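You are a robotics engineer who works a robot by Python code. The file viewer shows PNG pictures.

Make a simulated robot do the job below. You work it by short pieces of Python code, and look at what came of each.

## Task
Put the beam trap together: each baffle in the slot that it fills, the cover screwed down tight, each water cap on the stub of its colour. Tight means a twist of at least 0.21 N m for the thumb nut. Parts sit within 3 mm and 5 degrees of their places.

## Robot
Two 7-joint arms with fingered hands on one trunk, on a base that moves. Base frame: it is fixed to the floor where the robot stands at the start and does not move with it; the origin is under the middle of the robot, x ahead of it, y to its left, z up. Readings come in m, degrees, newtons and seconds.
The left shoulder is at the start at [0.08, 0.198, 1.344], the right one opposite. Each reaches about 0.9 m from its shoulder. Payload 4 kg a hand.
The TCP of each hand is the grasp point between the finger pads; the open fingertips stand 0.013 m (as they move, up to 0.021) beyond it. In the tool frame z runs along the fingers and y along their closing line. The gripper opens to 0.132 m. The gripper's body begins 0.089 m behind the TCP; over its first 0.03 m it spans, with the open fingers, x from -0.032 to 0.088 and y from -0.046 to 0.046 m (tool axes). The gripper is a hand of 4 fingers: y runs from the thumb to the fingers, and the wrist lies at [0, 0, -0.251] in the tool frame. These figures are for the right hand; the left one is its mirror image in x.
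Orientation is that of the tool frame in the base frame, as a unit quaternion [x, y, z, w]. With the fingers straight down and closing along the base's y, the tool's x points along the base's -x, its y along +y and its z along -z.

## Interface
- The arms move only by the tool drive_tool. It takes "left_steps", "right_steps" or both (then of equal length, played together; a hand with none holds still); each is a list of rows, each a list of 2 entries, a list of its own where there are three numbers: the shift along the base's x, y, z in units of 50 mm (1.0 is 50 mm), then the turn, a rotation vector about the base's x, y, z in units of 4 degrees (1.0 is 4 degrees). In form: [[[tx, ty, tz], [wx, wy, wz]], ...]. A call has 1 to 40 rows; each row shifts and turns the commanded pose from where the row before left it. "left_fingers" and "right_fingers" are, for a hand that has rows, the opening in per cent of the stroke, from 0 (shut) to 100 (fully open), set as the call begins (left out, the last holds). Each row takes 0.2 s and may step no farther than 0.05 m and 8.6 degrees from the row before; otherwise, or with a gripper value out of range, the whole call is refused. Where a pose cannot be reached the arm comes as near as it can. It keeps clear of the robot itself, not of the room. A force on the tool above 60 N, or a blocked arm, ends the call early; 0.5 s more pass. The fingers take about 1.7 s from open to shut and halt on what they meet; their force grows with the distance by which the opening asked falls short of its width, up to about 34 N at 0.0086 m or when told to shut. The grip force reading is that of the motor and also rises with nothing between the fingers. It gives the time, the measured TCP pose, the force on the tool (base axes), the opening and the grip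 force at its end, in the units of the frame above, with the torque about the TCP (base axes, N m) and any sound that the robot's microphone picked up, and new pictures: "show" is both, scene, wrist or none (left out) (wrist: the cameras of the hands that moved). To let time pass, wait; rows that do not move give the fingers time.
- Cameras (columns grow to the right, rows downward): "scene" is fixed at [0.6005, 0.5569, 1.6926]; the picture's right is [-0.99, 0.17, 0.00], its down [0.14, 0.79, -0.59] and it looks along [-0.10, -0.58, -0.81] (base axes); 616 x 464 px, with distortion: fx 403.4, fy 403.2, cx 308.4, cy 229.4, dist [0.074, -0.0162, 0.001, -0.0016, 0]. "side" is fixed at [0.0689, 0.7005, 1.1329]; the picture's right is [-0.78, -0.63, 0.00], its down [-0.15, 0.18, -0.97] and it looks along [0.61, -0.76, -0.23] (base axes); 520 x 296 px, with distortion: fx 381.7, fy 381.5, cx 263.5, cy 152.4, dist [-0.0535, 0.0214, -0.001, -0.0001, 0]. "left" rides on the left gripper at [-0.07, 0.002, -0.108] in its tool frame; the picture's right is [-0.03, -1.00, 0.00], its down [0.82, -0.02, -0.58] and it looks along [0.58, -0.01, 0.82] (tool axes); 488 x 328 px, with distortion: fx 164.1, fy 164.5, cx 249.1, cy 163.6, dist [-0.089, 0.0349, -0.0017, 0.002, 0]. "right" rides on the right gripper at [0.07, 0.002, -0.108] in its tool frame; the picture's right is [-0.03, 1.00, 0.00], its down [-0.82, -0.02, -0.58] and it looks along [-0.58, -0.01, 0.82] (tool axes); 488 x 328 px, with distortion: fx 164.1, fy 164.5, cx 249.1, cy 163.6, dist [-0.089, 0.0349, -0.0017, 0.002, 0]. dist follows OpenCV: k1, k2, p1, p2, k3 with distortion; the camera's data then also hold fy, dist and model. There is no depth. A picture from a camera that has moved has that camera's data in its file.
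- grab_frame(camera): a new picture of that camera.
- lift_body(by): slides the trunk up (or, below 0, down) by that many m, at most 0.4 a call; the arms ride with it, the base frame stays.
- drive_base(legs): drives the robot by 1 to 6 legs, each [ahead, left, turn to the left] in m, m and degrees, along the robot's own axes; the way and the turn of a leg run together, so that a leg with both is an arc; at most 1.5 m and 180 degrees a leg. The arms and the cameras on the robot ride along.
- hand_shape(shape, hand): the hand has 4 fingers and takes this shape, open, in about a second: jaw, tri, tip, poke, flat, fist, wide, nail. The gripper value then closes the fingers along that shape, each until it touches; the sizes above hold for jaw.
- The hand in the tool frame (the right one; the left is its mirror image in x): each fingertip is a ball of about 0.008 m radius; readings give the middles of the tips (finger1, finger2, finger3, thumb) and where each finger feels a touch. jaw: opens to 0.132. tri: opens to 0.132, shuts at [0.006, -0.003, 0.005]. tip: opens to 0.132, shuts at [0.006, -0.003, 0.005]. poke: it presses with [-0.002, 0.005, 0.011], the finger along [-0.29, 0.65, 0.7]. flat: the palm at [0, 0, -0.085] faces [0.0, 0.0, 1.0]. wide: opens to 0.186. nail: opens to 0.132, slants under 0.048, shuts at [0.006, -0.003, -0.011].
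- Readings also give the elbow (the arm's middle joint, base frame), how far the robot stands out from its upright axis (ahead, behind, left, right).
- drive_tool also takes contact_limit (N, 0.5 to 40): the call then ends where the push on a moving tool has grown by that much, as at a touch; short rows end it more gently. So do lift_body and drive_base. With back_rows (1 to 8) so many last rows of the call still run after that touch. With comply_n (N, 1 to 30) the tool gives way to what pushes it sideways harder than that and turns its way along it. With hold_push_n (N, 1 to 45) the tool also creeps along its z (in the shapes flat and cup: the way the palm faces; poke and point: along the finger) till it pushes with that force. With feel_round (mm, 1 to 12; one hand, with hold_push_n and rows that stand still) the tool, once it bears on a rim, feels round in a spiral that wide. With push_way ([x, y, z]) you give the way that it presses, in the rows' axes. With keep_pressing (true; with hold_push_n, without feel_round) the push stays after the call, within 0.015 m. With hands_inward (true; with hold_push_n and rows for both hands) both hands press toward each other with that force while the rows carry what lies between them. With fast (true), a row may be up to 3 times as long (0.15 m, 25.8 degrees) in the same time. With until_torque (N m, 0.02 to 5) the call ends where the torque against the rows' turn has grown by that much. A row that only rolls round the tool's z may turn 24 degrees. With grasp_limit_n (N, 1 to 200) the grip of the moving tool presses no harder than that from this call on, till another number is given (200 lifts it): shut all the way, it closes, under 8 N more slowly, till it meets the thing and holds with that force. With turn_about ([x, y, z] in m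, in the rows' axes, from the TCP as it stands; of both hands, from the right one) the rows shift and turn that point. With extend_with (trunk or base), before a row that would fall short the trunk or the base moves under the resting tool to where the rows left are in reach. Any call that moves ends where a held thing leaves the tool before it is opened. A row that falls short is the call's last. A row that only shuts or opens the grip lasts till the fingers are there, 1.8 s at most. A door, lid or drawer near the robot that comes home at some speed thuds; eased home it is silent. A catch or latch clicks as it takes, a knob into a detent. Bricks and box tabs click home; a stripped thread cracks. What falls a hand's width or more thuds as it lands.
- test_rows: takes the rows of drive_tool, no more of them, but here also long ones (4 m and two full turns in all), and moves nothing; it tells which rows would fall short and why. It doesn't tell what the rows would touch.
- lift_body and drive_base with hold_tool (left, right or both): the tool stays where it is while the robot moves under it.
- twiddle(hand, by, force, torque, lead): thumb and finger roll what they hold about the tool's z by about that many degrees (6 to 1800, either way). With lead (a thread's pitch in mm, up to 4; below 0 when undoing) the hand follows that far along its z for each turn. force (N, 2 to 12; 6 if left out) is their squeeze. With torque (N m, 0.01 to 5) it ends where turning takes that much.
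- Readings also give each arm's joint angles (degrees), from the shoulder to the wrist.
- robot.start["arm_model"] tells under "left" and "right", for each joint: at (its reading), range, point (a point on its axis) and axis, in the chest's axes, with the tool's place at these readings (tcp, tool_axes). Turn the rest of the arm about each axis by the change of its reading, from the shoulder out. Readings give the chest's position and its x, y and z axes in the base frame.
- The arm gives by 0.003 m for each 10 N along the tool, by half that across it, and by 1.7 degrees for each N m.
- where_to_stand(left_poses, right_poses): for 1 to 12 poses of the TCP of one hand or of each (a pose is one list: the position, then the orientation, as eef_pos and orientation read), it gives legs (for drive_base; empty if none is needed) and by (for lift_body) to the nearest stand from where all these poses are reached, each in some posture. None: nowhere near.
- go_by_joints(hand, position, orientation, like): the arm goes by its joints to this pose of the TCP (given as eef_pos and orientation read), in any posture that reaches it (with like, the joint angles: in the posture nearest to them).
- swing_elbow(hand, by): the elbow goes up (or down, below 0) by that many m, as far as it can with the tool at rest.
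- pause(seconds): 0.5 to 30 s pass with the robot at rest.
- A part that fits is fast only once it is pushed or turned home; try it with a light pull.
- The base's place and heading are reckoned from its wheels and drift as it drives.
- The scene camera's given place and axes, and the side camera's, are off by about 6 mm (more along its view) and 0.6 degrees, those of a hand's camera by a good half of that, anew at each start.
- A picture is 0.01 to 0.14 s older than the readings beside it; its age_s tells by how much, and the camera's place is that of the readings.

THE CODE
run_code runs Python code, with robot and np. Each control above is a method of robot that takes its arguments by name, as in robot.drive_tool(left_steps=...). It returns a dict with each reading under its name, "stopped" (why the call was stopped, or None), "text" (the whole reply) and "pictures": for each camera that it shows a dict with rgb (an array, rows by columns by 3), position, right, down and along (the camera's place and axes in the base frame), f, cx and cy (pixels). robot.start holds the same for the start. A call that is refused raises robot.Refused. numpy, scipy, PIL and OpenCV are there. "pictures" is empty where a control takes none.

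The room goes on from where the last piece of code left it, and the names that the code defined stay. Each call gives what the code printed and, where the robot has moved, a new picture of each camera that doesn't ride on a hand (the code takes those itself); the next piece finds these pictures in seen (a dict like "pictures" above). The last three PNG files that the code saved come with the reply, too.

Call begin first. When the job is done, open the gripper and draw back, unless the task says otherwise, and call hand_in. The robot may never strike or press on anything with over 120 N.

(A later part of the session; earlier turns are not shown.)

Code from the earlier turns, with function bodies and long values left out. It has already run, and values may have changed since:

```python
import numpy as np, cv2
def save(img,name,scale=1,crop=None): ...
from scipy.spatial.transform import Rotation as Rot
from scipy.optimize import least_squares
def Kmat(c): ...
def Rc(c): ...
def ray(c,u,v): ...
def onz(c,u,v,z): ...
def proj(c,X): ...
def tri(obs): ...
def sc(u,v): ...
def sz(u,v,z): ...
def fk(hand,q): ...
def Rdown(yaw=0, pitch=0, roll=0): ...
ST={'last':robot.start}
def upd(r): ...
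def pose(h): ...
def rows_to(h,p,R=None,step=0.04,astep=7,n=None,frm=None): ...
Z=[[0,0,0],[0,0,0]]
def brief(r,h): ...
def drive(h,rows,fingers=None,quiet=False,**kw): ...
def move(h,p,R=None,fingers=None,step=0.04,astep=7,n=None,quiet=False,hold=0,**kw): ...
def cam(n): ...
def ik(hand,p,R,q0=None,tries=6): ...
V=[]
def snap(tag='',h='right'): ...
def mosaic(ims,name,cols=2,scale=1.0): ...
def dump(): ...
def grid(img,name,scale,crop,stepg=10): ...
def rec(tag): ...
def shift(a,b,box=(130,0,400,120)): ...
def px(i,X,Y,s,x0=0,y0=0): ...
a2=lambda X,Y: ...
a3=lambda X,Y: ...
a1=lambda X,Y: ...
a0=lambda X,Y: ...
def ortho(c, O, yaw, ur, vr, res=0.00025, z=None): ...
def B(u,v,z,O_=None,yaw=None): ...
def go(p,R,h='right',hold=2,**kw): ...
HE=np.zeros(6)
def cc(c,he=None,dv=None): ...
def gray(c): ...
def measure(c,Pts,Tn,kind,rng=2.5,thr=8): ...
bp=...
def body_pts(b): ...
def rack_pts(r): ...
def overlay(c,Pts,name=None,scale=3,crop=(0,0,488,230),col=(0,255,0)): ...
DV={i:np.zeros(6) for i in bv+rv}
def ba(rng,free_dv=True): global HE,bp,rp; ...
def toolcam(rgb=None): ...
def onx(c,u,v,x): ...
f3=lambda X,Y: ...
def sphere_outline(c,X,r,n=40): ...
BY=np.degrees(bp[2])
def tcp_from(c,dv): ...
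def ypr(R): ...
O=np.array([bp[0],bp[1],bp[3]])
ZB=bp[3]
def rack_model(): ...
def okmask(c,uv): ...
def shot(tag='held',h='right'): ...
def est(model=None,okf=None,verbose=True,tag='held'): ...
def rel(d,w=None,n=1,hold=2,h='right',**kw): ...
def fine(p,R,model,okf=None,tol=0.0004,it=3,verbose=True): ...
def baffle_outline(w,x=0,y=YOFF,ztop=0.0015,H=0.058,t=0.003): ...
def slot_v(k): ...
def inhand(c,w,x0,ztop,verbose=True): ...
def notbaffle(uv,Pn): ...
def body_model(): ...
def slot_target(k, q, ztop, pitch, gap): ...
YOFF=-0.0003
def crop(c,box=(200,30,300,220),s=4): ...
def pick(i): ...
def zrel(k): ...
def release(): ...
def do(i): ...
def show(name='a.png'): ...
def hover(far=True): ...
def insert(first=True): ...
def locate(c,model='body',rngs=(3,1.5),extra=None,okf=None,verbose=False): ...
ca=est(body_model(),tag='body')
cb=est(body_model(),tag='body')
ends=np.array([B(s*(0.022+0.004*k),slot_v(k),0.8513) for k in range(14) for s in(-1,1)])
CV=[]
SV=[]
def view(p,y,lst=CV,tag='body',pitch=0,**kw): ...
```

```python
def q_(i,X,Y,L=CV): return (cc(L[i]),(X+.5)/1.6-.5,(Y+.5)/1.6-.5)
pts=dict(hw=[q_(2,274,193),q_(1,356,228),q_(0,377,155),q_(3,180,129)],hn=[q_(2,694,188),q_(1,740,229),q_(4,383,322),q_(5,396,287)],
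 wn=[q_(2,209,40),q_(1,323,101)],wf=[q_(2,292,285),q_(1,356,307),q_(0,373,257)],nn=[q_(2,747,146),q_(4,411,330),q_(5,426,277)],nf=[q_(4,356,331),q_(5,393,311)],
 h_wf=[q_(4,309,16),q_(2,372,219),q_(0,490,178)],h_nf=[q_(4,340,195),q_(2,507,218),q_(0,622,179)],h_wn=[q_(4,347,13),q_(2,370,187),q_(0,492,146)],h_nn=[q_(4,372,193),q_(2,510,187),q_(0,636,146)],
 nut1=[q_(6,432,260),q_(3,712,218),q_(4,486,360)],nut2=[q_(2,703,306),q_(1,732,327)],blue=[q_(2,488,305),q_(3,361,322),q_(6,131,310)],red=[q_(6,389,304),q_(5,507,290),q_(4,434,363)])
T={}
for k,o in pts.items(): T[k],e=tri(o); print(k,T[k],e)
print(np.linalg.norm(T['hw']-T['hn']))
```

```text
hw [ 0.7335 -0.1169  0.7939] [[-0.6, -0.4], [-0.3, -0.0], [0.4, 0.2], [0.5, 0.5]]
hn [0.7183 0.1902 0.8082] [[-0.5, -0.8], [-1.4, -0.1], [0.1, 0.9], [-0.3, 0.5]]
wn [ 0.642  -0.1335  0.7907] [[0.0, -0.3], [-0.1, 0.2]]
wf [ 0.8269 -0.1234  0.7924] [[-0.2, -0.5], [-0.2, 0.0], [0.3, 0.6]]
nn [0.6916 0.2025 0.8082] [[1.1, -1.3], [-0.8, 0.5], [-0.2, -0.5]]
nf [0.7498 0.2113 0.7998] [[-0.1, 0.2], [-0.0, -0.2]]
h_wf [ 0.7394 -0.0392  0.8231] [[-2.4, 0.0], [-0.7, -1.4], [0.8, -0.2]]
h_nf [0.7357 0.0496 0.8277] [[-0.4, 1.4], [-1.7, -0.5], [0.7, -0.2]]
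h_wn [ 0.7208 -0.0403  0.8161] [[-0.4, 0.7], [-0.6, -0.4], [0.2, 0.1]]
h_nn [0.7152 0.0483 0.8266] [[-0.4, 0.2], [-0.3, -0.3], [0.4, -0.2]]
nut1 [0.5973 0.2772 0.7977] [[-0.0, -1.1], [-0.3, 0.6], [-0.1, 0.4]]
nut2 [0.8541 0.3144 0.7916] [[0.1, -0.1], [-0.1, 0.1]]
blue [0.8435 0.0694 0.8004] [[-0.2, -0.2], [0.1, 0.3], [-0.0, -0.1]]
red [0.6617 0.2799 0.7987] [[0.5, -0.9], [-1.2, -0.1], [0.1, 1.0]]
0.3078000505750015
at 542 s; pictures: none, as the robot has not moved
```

```python
def circle(cn,r,n=12):
    th=np.linspace(0,2*np.pi,n,endpoint=False); return np.c_[cn[0]+r*np.cos(th),cn[1]+r*np.sin(th),np.full(n,cn[2])],np.c_[-np.sin(th),np.cos(th),0*th]
def cover_local(s):
    L_,vw,vn,hw,sl,r1,r2=s; P_=[];T_=[]
    def add(u,v,t):
        u,v=np.broadcast_arrays(u,v); P_.append(np.c_[u,v,0*u]); T_.append(np.tile(t,(len(u),1)))
    add(np.linspace(-.085,.085,14),vw,[1,0,0]); add(np.linspace(-.022,.022,6),vn,[1,0,0])
    vs=np.linspace(-.008,.315,24)
    for g in(-1,1): add(g*(hw-sl*vs),vs,[-g*sl,1,0])
    for cn,r in(([0,0,0],r1),([0,L_,0],r2)):
        a,b=circle(cn,r); P_.append(a);T_.append(b)
    return np.vstack(P_),np.vstack(T_).astype(float)
def cover_pts(x):
    P_,T_=cover_local(x[6:]); R=Rot.from_rotvec(x[3:6]); return R.apply(P_)+x[:3],R.apply(T_),np.zeros(len(P_),int)
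def fit_model(fn,x,views,rngs=(3,2,1.5),prior=None,free=True):
    dvs=np.zeros((len(views),6)); sig=np.array([5e-4]*3+[np.radians(.05)]*3)*(1 if free else 0.05); n=len(x); x00=x.copy()
    for rng in rngs:
        M=[]
        for c,dv in zip(views,dvs):
            gray(c); M.append(measure(cc(c,HE,dv),*fn(x),rng))
        def f(z,raw=False):
            Pn=fn(z[:n])[0]; res=[]
            for k,c in enumerate(views):
                ok,m,nn=M[k]; e=((proj(cc(c,HE,z[n+6*k:n+6*k+6]),Pn[ok])-m[ok])*nn[ok]).sum(1) if ok.any() else np.zeros(0)
                res.append(e if raw else np.sign(e)*np.sqrt(np.log1p((e/.4)**2))*.5)
            if raw: return res
            return np.r_[np.concatenate(res),(z[n:].reshape(-1,6)/sig).ravel(),(z[:n]-x00)/(0.02 if prior is None else prior)]
        z=least_squares(f,np.r_[x,dvs.ravel()],x_scale=1e-3,max_nfev=20).x; x=z[:n]; dvs=z[n:].reshape(-1,6)
    print([(len(e),round(float(np.median(np.abs(e))),2)) for e in f(z,True) if len(e)])
    return x,dvs
R0=Rot.from_euler('ZX',[2.85,2.67],degrees=True)
cx=np.r_[T['hw'],R0.as_rotvec(),0.3078,-0.012,0.32,0.0905,0.2,0.004,0.004]
cviews=CV+[V[21],V[22]]
cx,cdv=fit_model(cover_pts,cx,cviews); print(cx,Rot.from_rotvec(cx[3:6]).as_euler('ZXY',degrees=True))
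RCV=Rot.from_rotvec(cx[3:6]); PCV=cx[:3]
for k in('h_wf','h_nf','h_wn','h_nn'): print(k,RCV.inv().apply(T[k]-PCV))
def box(u0,u1,v0,v1,z0,z1,n=6):
    L=[]
    for z in(z0,z1):
        for t in np.linspace(0,1,n):
            L+=[[u0,v0+(v1-v0)*t,z],[u1,v0+(v1-v0)*t,z]]
    return np.array(L)
hb=RCV.apply(box(-.008,.008,.079,.168,0,.024))+PCV
mosaic([overlay(cc(CV[2],HE,cdv[2]),np.vstack([cover_pts(cx)[0],hb]),None,4,(110,10,488,200)),overlay(cc(CV[4],HE,cdv[4]),np.vstack([cover_pts(cx)[0],hb]),None,4,(100,0,400,220))],'a.png',1)
```

```text
[(52, 0.13), (60, 0.13), (73, 0.13), (52, 0.14), (50, 0.24), (45, 0.13), (7, 0.25), (56, 0.13), (70, 0.14)]
[ 0.7337 -0.1176  0.792   0.0509 -0.0024  0.0494  0.3083 -0.012   0.3209  0.0904  0.198   0.0045  0.0041] [ 2.8386  2.9145 -0.2106]
h_wf [0.0097 0.0795 0.0271]
h_nf [0.0104 0.1685 0.0272]
h_wn [-0.009   0.079   0.0202]
h_nn [-0.0101  0.1682  0.0262]
at 542 s; pictures: a.png
```

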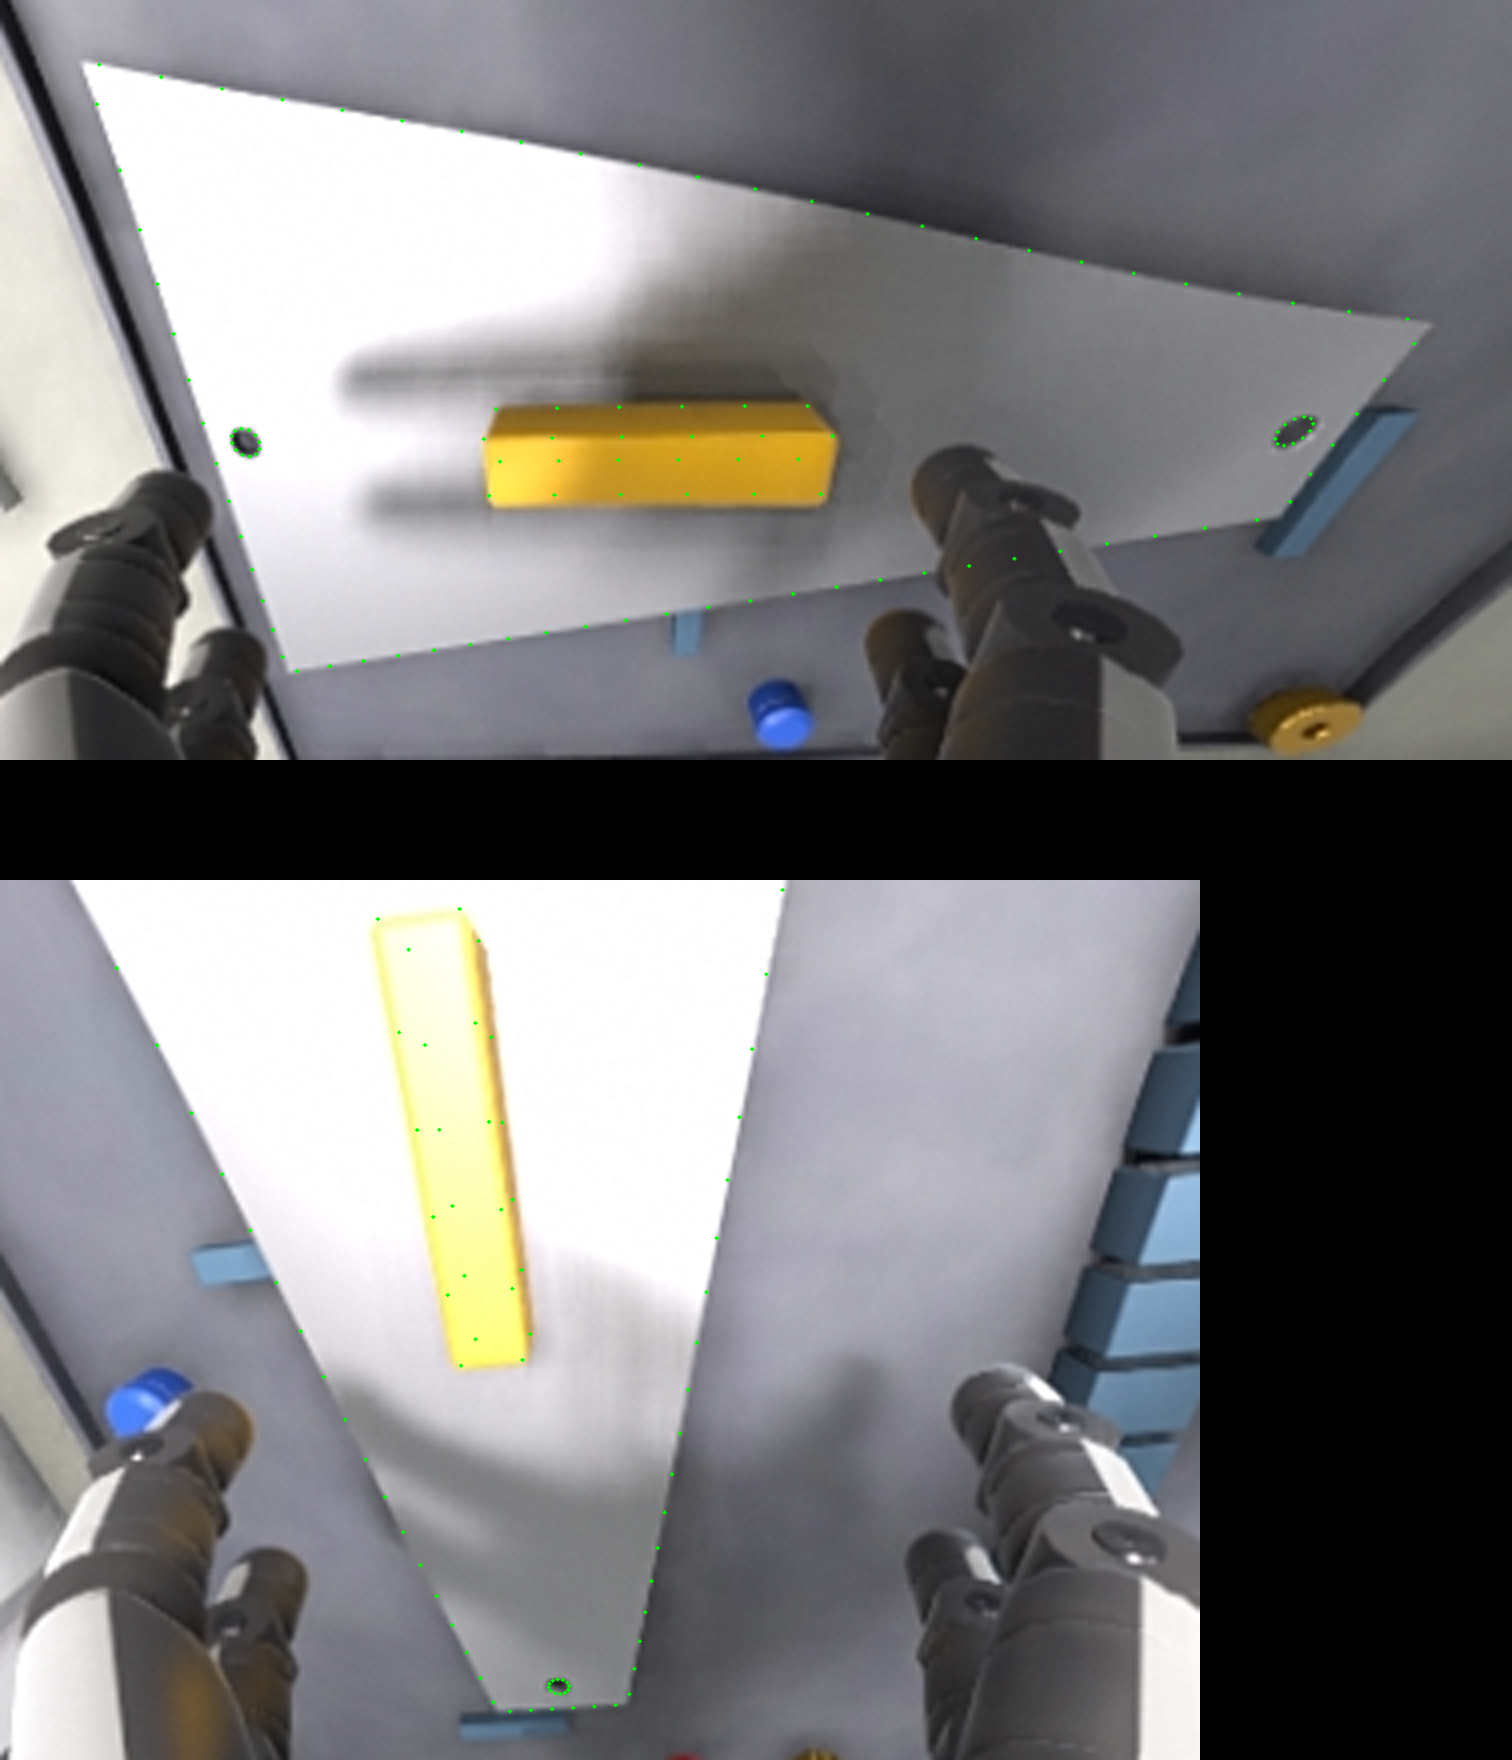

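```python
def stud_pts(v,r=0.004,h=0.02,u=0):
    return np.vstack([circle(B(u,v,ZB+h),r,10)[0],circle(B(u,v,ZB),r,10)[0]])
def around(c,X,Pts,half=20,s=9):
    u,v=proj(c,X)[0]; x0=int(np.clip(u-half,0,488-2*half)); y0=int(np.clip(v-half,0,328-2*half))
    return overlay(c,Pts,None,s,(x0,y0,x0+2*half,y0+2*half))
for c in SV: c['dv']=locate(c,body_model())[0]
def vc(i): return cc(V[i],HE,DV[i])
ims=[around(c,B(0,-0.3181,ZB+.01),stud_pts(-0.3181)) for c in [vc(2),vc(3),vc(4),vc(6)]+[cc(c,HE,c['dv']) for c in SV[:3]]+[cc(ca,HE,ca['dv'])]]
ims+=[around(c,B(0,-0.0101,ZB+.01),stud_pts(-0.0101)) for c in [vc(0),vc(1),vc(2),vc(11)]+[cc(c,HE,c['dv']) for c in SV[3:]]+[cc(ca,HE,ca['dv'])]]
mosaic(ims,'a.png',4)
```

```text
at 542 s; pictures: a.png
```

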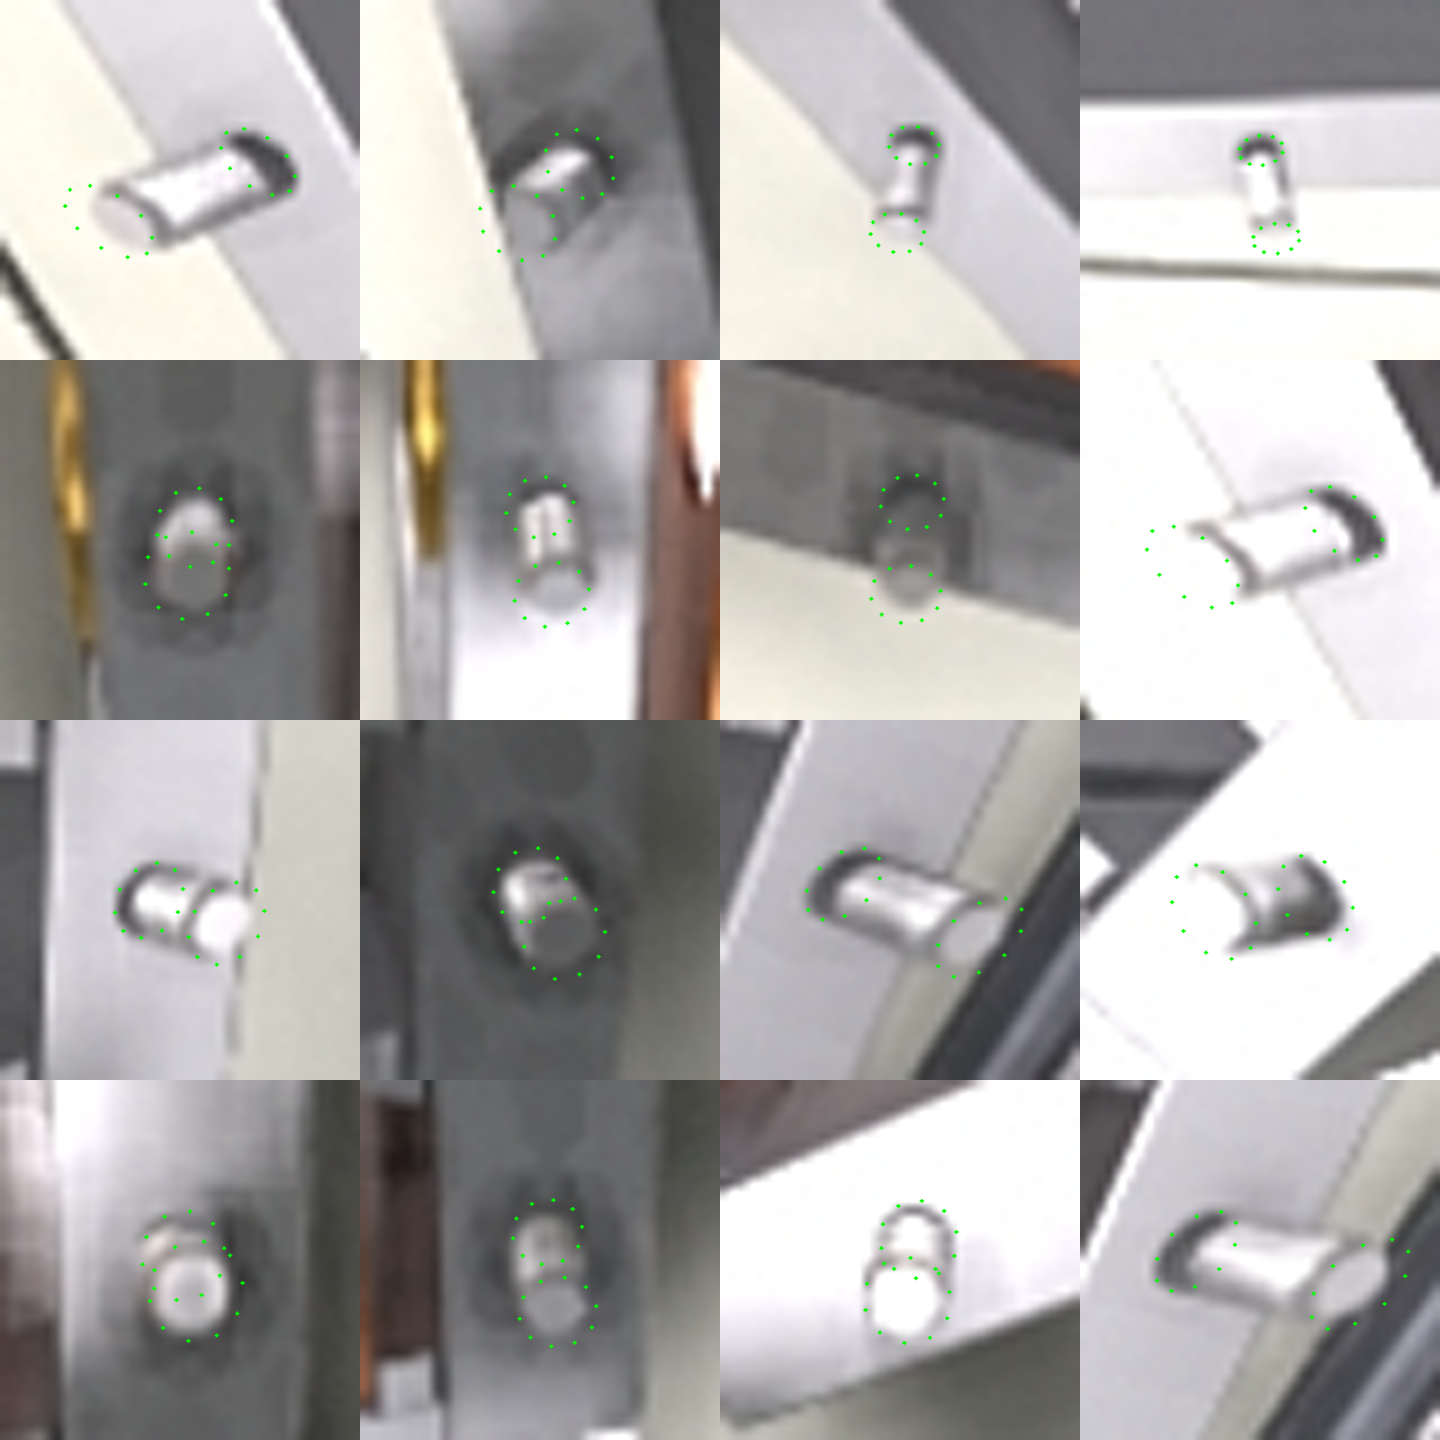

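```python
print(ST['last']['chest position'])
go([0.62,0.08,0.93],Rdown(60),hold=0,fingers=36)
r=upd(robot.lift_body(by=1.275-ST['last']['chest position'][2])); print(r['chest position'],r['left_eef_pos'],r['right_eef_pos'])
VG=0.124; HG=0.018
RgC=RCV*Rdown(90); pgC=PCV+RCV.apply([0,VG,HG])-RgC.apply([0,YOFF,0])
print(pgC,ypr(RgC))
go(pgC+[0,0,0.07],RgC,hold=0)
go(pgC+[0,0,0.03],RgC,hold=3)
def covmask(uv,Pn): return np.ones(len(uv),bool)
c=fine(pgC+[0,0,0.03],RgC,cover_pts(cx),tol=0.0006,it=2)
overlay(cc(c,HE,c['dv']),cover_pts(cx)[0],'a.png',3.5,(60,0,440,260))
```

```text
[0.1366, -0.0366, 1.3196]
t=543.7 right p=[0.6214 0.0818 0.9315] ypr=[60.   0.3  0.3] F=[0.4, 0.2, -0.4] M=[0.01, 0.04, 0.01] gap=0.0737 gf=0.0 stop=None
[0.1358, -0.0373, 1.274] [0.4645, 0.4806, 0.91] [0.6213, 0.0808, 0.8863]
[0.7272 0.0051 0.8162] [92.84  2.91 -0.21]
t=546.7 right p=[0.727  0.0063 0.8865] ypr=[93.2  2.6 -0.6] F=[0.2, -0.5, -0.4] M=[-0.03, 0.01, -0.02] gap=0.0467 gf=0.0 stop=None
t=547.7 right p=[0.7277 0.0044 0.8449] ypr=[92.7  3.4 -0.1] F=[-0.2, -0.9, -0.6] M=[0.0, -0.05, -0.04] gap=0.0467 gf=0.1 stop=None
  err mm [ 1.33 -0.23  0.99] deg [-0.33 -0.09  0.05] dv [-0.1 -0.1 -0.1]
  err mm [0.27 0.97 0.34] deg [ 0.19 -0.17  0.15] dv [0.  0.4 0.3]
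  err mm [-0.73  0.29 -1.02] deg [ 0.03  0.04 -0.26] dv [ 0.4 -0.3 -0.3]
at 550 s; pictures: scene, side, a.png
```

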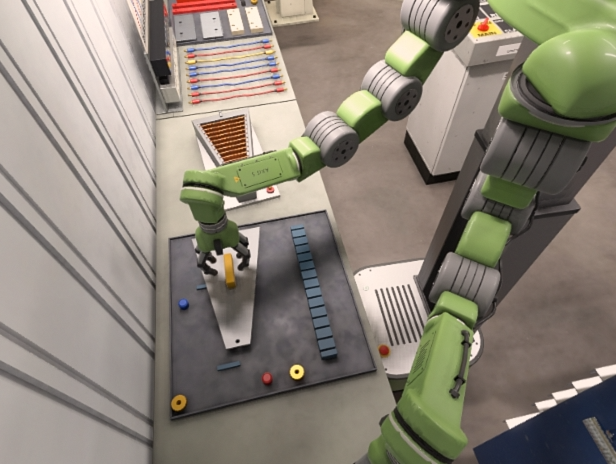

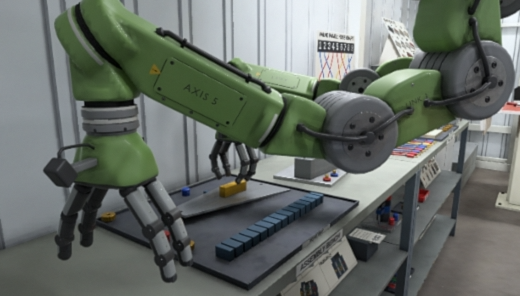

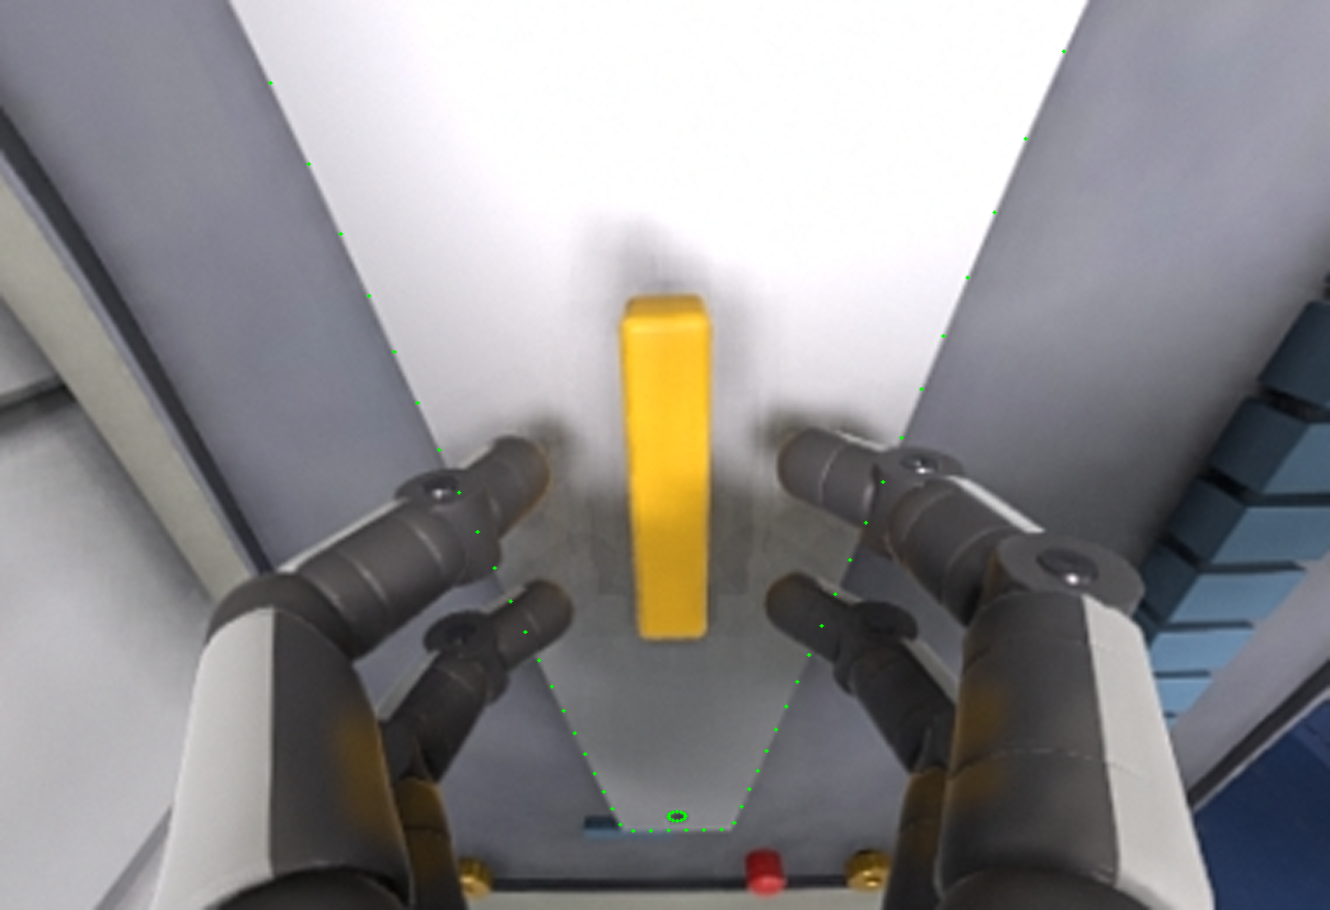

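```python
r=rel(pgC-c['p'],n=5,hold=3,contact_limit=4); print(r.get('right_touch'))
c0=est(cover_pts(cx)); print(c0['p']-pgC)
r=drive('right',[Z]*7,fingers=0,grasp_limit_n=200); print(r.get('right_touch'),r['right_mean force'])
c1=est(cover_pts(cx)); print(c1['p']-pgC,ypr(c1['R']))
r=rel([0,0,0.02],n=5,hold=4); print(r.get('right_touch'),r['right_mean force'])
c2=shot()
# cover in the tool frame at the grip
Rct=c1['R'].inv()*RCV; pct=c1['R'].inv().apply(PCV-c1['p']); xt=np.r_[pct,Rct.as_rotvec(),cx[6:]]
mosaic([overlay(toolcam(k['rgb']),cover_pts(xt)[0],None,3,(90,0,410,280)) for k in(c1,c2)],'a.png')
```

```text
t=551.6 right p=[0.7284 0.0064 0.8147] ypr=[93.2  2.9 -0.2] F=[0.9, -0.2, -0.3] M=[-0.03, 0.02, -0.01] gap=0.0467 gf=0.0 stop=None
None
locate n 11 med 0.09 dv mm [-0.16 -0.12 -0.11] deg [-0.  0.  0.]
[ 0.0002  0.0009 -0.0015]
t=554.7 right p=[0.728  0.0062 0.8143] ypr=[93.1  2.7 -0.2] F=[0.0, -0.2, -2.1] M=[0.02, 0.0, 0.04] gap=0.0176 gf=33.9 stop=None
[[0.0174, 0.0095, 0.0039], [-0.0183, 0.0095, 0.0044], [-0.018, -0.0104, 0.0044], [0.0181, -0.0099, 0.0038]] [-0.14, 0.03, 0.06]
locate n 9 med 0.14 dv mm [0.75 0.11 0.08] deg [ 0.01 -0.02 -0.  ]
[-0.0005  0.0006 -0.0032] [93.22  2.83 -0.14]
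t=557.3 right p=[0.729  0.0052 0.8351] ypr=[93.1  2.7 -0.2] F=[-0.2, -0.1, -6.6] M=[0.0, 0.0, 0.02] gap=0.017 gf=33.7 stop=None
[[0.0187, 0.0091, 0.0041], [-0.0183, 0.0102, 0.004], [-0.0181, -0.0096, 0.0047], [0.018, -0.0107, 0.004]] [0.06, 0.05, -5.44]
at 557 s; pictures: scene, side, a.png
```

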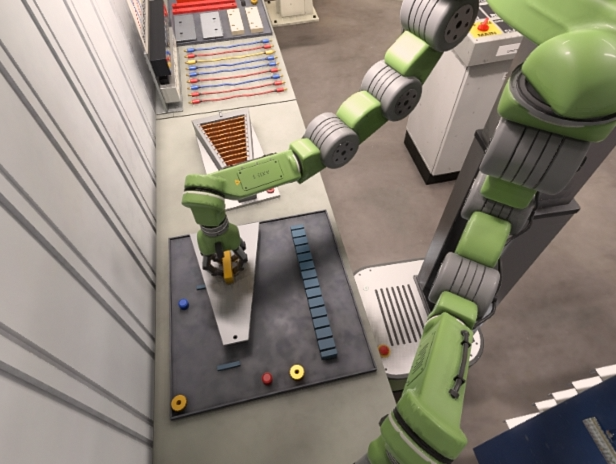

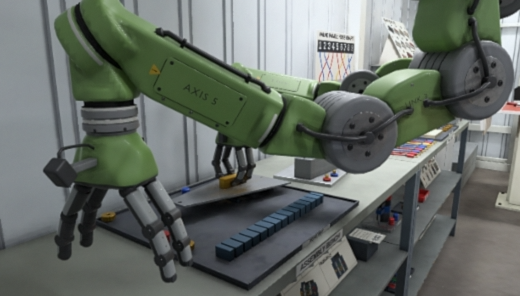

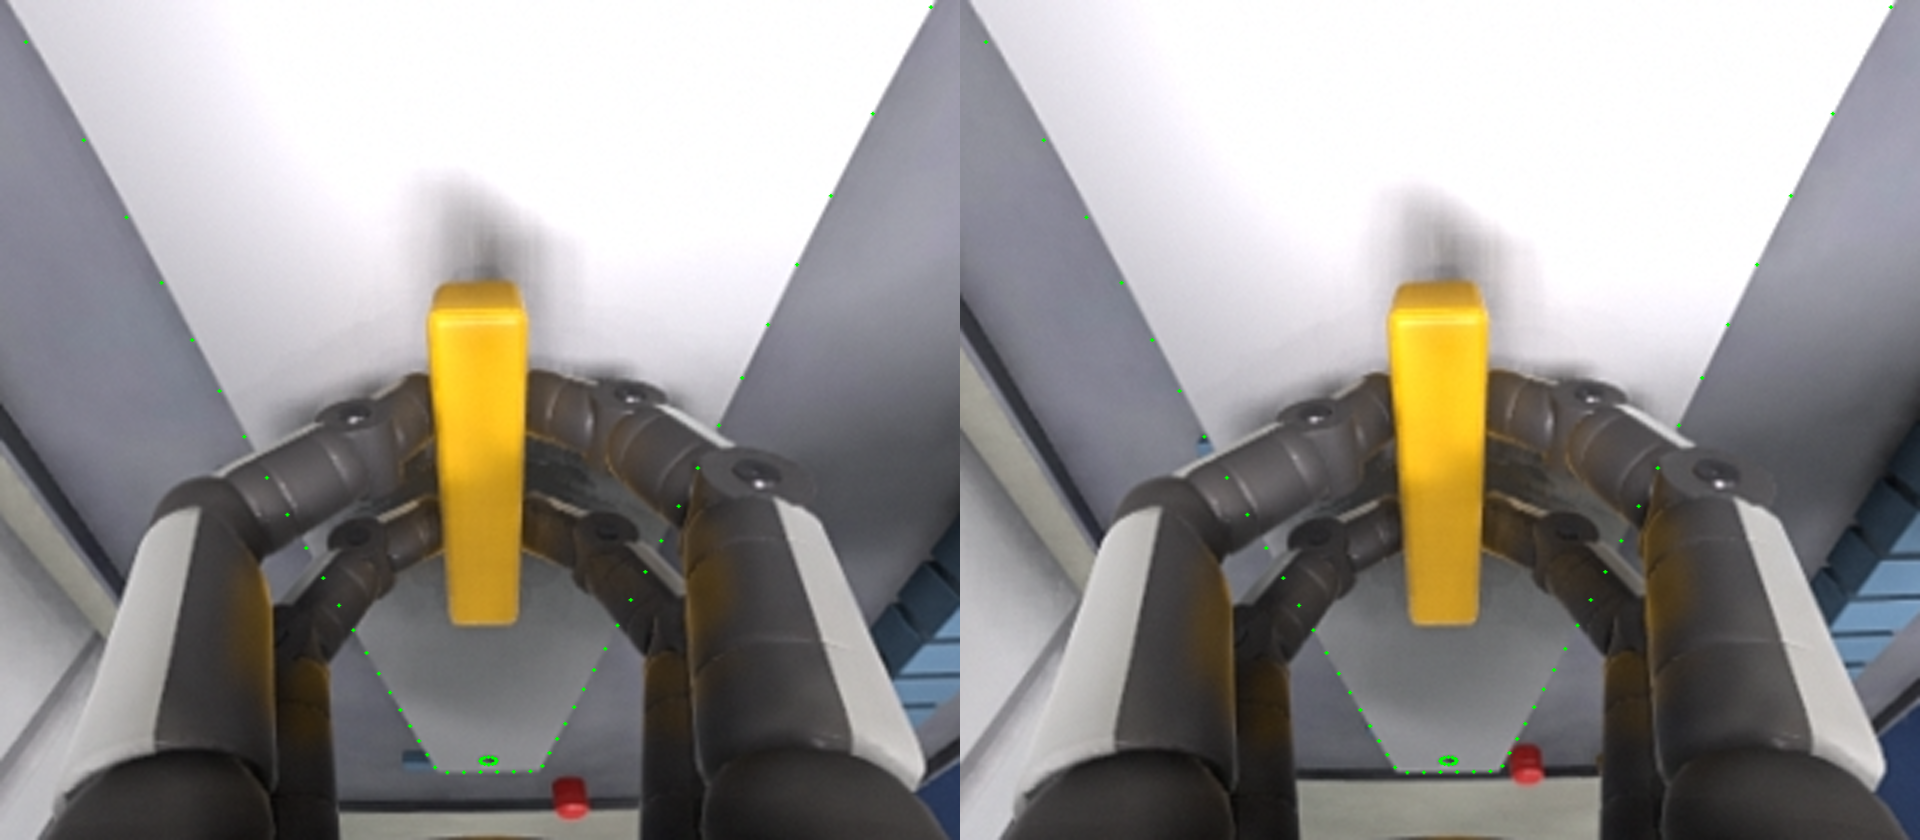

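```python
_ok0=okmask
def okmask(c,uv):
    if c['tag']=='cover':
        u,v=uv.T; return (u>4)&(u<483)&(v>3)&((v<120)|((np.abs(u-252)<43)&(v>212)&(v<262))|((np.abs(u-250)<8)&(v>200)&(v<262)))
    return _ok0(c,uv)
def blue(c):
    d=dict(c); d['g']=c['rgb'][...,2].astype(float); return d
def cover_pts2(x):
    P_,T_=cover_local(x[6:13]); v0,v1,hh=x[13:16]; us=np.linspace(-.005,.005,5)
    P_=np.vstack([P_,np.c_[us,0*us+v0,0*us],np.c_[us,0*us+v1,0*us+hh]]); T_=np.vstack([T_,np.tile([1,0,0],(10,1))])
    R=Rot.from_rotvec(x[3:6]); return R.apply(P_)+x[:3],R.apply(T_),np.zeros(len(P_),int)
hv=blue(c); hv['tag']='cover'
k0=blue(c0); k0['tag']='cover'
cx2=np.r_[cx,0.079,0.169,0.026]
def masked(x):
    return cover_pts2(x)
# handle sizes from the two open-finger views over the cover
vs_=[blue(k) for k in cviews]
xx,dd=fit_model(cover_pts2,cx2,[hv,k0],prior=np.r_[[1e-4]*3,[5e-4]*3,[1e-5]*7,[0.002]*3]); print(xx[13:],dd[:,:3]*1e3)
cx2[13:]=xx[13:]
p0,R0=tcp_from(c0,dd[1]); Rct=R0.inv()*RCV; pct=R0.inv().apply(PCV-p0); print(pct,Rct.as_rotvec())
def cover_in_hand(c,x0):
    k=toolcam(c['rgb']); k=blue(k); k['tag']='cover'; R0=Rot.from_rotvec(x0[3:6]); piv=np.array([0,VG,0.013]); pv=x0[:3]+R0.apply(piv)
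    def mk(z):
        R=Rot.from_rotvec(z[3:])*R0; return np.r_[pv+z[:3]-R.apply(piv),R.as_rotvec(),x0[6:]]
    z=np.zeros(6); sig=np.r_[.001,.001,.001,np.radians([.5,.3,.5])]
    for rng in(3,1.5):
        ok,m,n=measure(k,*cover_pts2(mk(z)),rng)
        def f(z):
            e=((proj(k,cover_pts2(mk(z))[0][ok])-m[ok])*n[ok]).sum(1); return np.r_[np.sign(e)*np.sqrt(np.log1p((e/.4)**2)),z/sig]
        z=least_squares(f,z,x_scale=1e-3).x
    print('n',ok.sum(),'shift mm',np.round(z[:3]*1e3,2),'deg',np.round(np.degrees(z[3:]),2),'res',np.round(np.median(np.abs(f(z)[:-6]))*.4,2))
    return mk(z)
xt0=np.r_[pct,Rct.as_rotvec(),cx2[6:]]
xt1=cover_in_hand(c1,xt0); xt=cover_in_hand(c2,xt0)
overlay(toolcam(c2['rgb']),cover_pts2(xt)[0],'a.png',4.5,(90,0,410,280))
```

```text
[(45, 0.13), (51, 0.13)]
[0.0796 0.1684 0.0253] [[ 0.3399 -0.0525 -0.5042]
 [-0.176  -0.2502 -0.2075]]
[0.1246 0.0004 0.0166] [-2.2252  2.2157 -0.001 ]
n 51 shift mm [ 0.05 -0.36 -1.01] deg [ 0.03 -0.14  0.3 ] res 0.07
n 49 shift mm [ 0.06 -0.34 -0.96] deg [-0.01 -0.25  0.37] res 0.09
at 557 s; pictures: a.png
```

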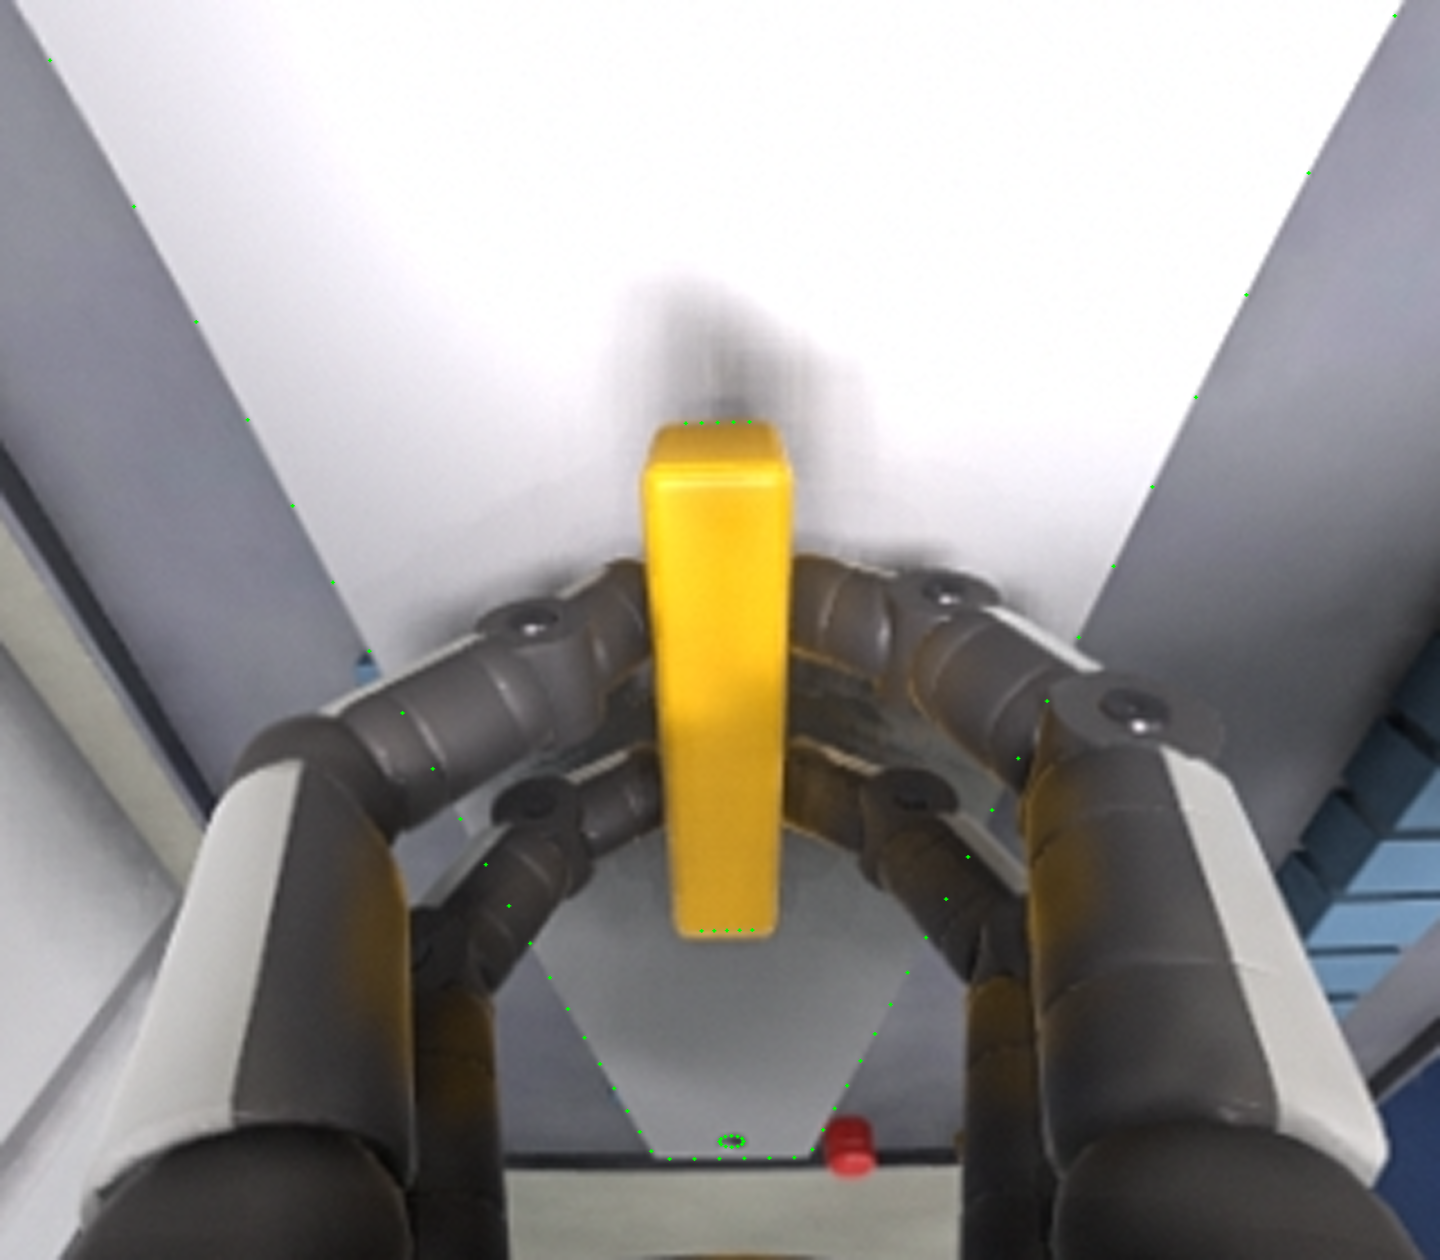

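```python
TH=0.005; VS_W=-0.3181; VS_N=-0.0101
def cover_target(xt,h,tilt=0.0,du=0,dv=0,dyaw=0):
    # h: height of the cover's underside above the body top at the narrow hole; tilt>0: narrow end lower
    Rw=Rot.from_euler('ZX',[BY+dyaw,-tilt],degrees=True); pn=B(du,VS_N+dv,ZB+TH+h); pw=pn-Rw.apply([0,0.308,0])
    Rt=Rw*Rot.from_rotvec(xt[3:6]).inv(); return pw-Rt.apply(xt[:3]),Rt
def holes(p,R,xt):
    Rw=R*Rot.from_rotvec(xt[3:6]); pw=p+R.apply(xt[:3]); out=[]
    for L_,vs in((0,VS_W),(0.308,VS_N)):
        q=(pw+Rw.apply([0,L_,0])-O)@Rot.from_euler('z',bp[2]).as_matrix(); out.append(np.round((q-[0,vs,TH])*1e3,1))
    return out
def est2():
    c=est(None,tag='cover'); c['p']=0.7*c['p']+0.3*c['tp']; return c
p,R=pose('right')
go([p[0],p[1],0.925],R,hold=0,step=0.02)
pt,Rt=cover_target(xt,0.045,0.7)
go(pt,Rt,hold=0,step=0.025)
pt,Rt=cover_target(xt,0.025,0.7)
go(pt,Rt,hold=4,step=0.005)
c=est2(); xt=cover_in_hand(c,xt0); print(holes(c['p'],c['R'],xt))
overlay(cc(c),np.vstack([stud_pts(VS_N),body_pts(bp)[0][::3]]),'a.png',3,(0,0,488,280))
```

```text
t=558.7 right p=[0.7278 0.0062 0.9268] ypr=[93.1  2.9 -0.4] F=[0.1, 0.0, -4.8] M=[0.01, 0.02, 0.01] gap=0.017 gf=34.0 stop=None
t=562.8 right p=[ 0.6982 -0.4265  0.9218] ypr=[100.   -0.9   0.3] F=[0.8, -0.7, -5.6] M=[0.03, 0.02, 0.02] gap=0.0167 gf=34.0 stop=None
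t=565.1 right p=[ 0.699  -0.4252  0.9014] ypr=[99.8 -1.1 -0.2] F=[0.0, 0.6, -5.4] M=[0.0, 0.0, 0.0] gap=0.0167 gf=34.1 stop=None
n 51 shift mm [-0.07 -0.39 -0.21] deg [-0.09 -0.5   0.41] res 0.08
[array([-1. ,  0.3, 27.2]), array([ 0.4,  0.3, 24.8])]
at 565 s; pictures: scene, side, a.png
```

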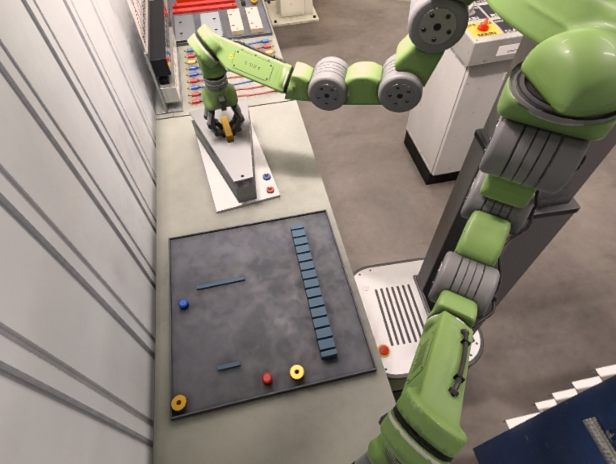

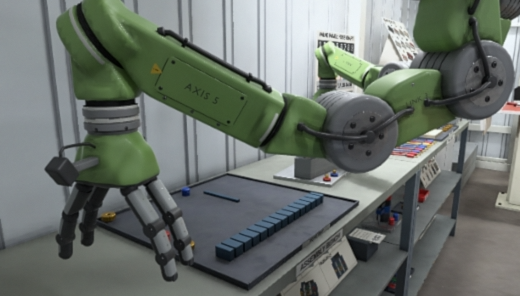

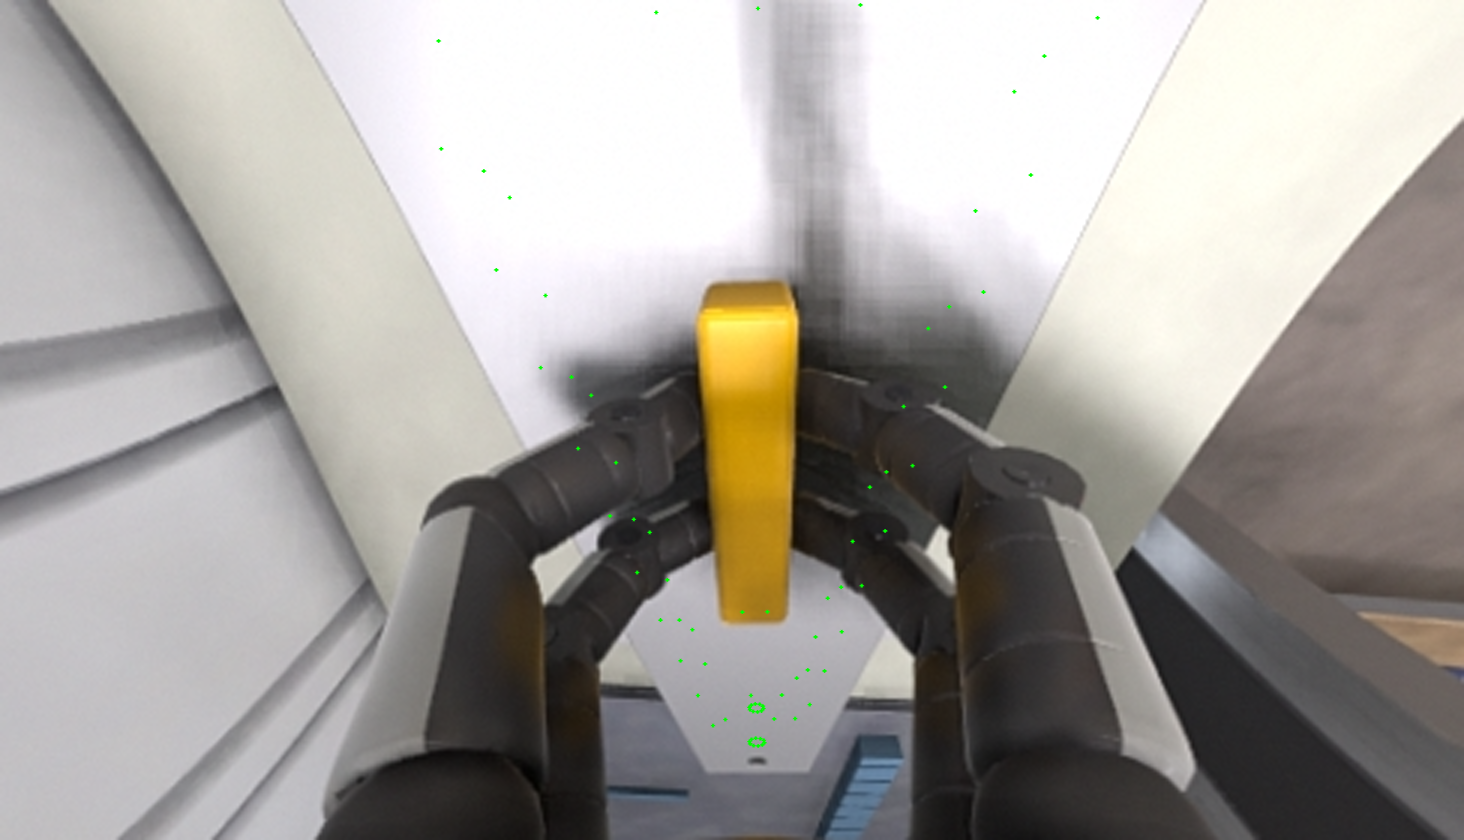

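```python
xtm=xt.copy(); 
xt_a=cover_in_hand(c2,xt0); xtm[:3]=(xt[:3]+xt_a[:3])/2; xtm[3:6]=Rot.from_rotvec([xt[3:6],xt_a[3:6]]).mean().as_rotvec()
RB=Rot.from_euler('z',bp[2])
def rep(r):
    c=est2(); F=RB.inv().apply(r['right_mean force']); M=RB.inv().apply(r['right_moment'])
    print(holes(c['p'],c['R'],xtm),'F',np.round(F,1),'M',np.round(M,2)); return c,F,M
for j in range(2):
    pt,Rt=cover_target(xtm,0.023,0.7); c=est2()
    r=rel(pt-c['p'],(Rt*c['R'].inv()).as_rotvec(degrees=True),hold=4,quiet=True); c,F,M=rep(r)
for j in range(10):
    r=rel([0,0,-0.0015],hold=4,quiet=True); c,F,M=rep(r)
    if F[2]>-4.6 or abs(M[0])>0.12: break
```

```text
n 49 shift mm [ 0.06 -0.34 -0.96] deg [-0.01 -0.25  0.37] res 0.09
[array([ 1.4, -0.2, 25.8]), array([-0.5, -0.2, 22.8])] F [-0.   0.  -5.5] M [-0.01  0.   -0.04]
[array([ 0.2, -0.9, 26.7]), array([ 1.3, -1. , 21.4])] F [-0.4 -0.2 -5.5] M [-0.   -0.01  0.01]
[array([-1.2,  0.5, 25. ]), array([ 0.1,  0.4, 19.4])] F [ 0.2  0.  -5.8] M [ 0.02 -0.    0.01]
[array([ 0.3, -0.2, 24.1]), array([ 1.6, -0.3, 18.8])] F [-0.1  0.1 -5.8] M [-0.02  0.03  0.  ]
[array([-0.3,  0.1, 22.6]), array([ 1.2,  0. , 17.4])] F [ 0.4  0.2 -5.7] M [-0.   -0.03  0.02]
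[array([-0.5, -0.6, 21.1]), array([ 0.9, -0.6, 15.6])] F [ 0.2  0.1 -5.6] M [0.01 0.01 0.01]
[array([ 0.7, -0.6, 18.9]), array([ 1.7, -0.6, 13.4])] F [ 0.2  0.3 -5.6] M [-0.02  0.   -0.02]
[array([-1. ,  0. , 18.5]), array([ 0.6, -0. , 13.6])] F [-0.1  1.3 -5.6] M [ 0.04 -0.02 -0.01]
[array([-0.2, -0.8, 17.2]), array([ 0.6, -0.8, 11.9])] F [-0.3  0.9 -5.7] M [ 0.01 -0.    0.02]
[array([-0.9, -1.1, 15.4]), array([ 0.7, -1.2, 10.4])] F [ 0.2 -0.1 -5.5] M [-0.01 -0.02 -0.01]
[array([-0.4, -0.3, 13.2]), array([ 0.7, -0.4,  8.5])] F [-0.1 -0.3 -5.5] M [ 0.02  0.01 -0.02]
[array([ 0.1, -1.2, 12.3]), array([ 1.3, -1.2,  6.6])] F [ 0.2  0.3 -5.7] M [ 0.04 -0.03  0.03]
at 578 s; pictures: scene, side
```

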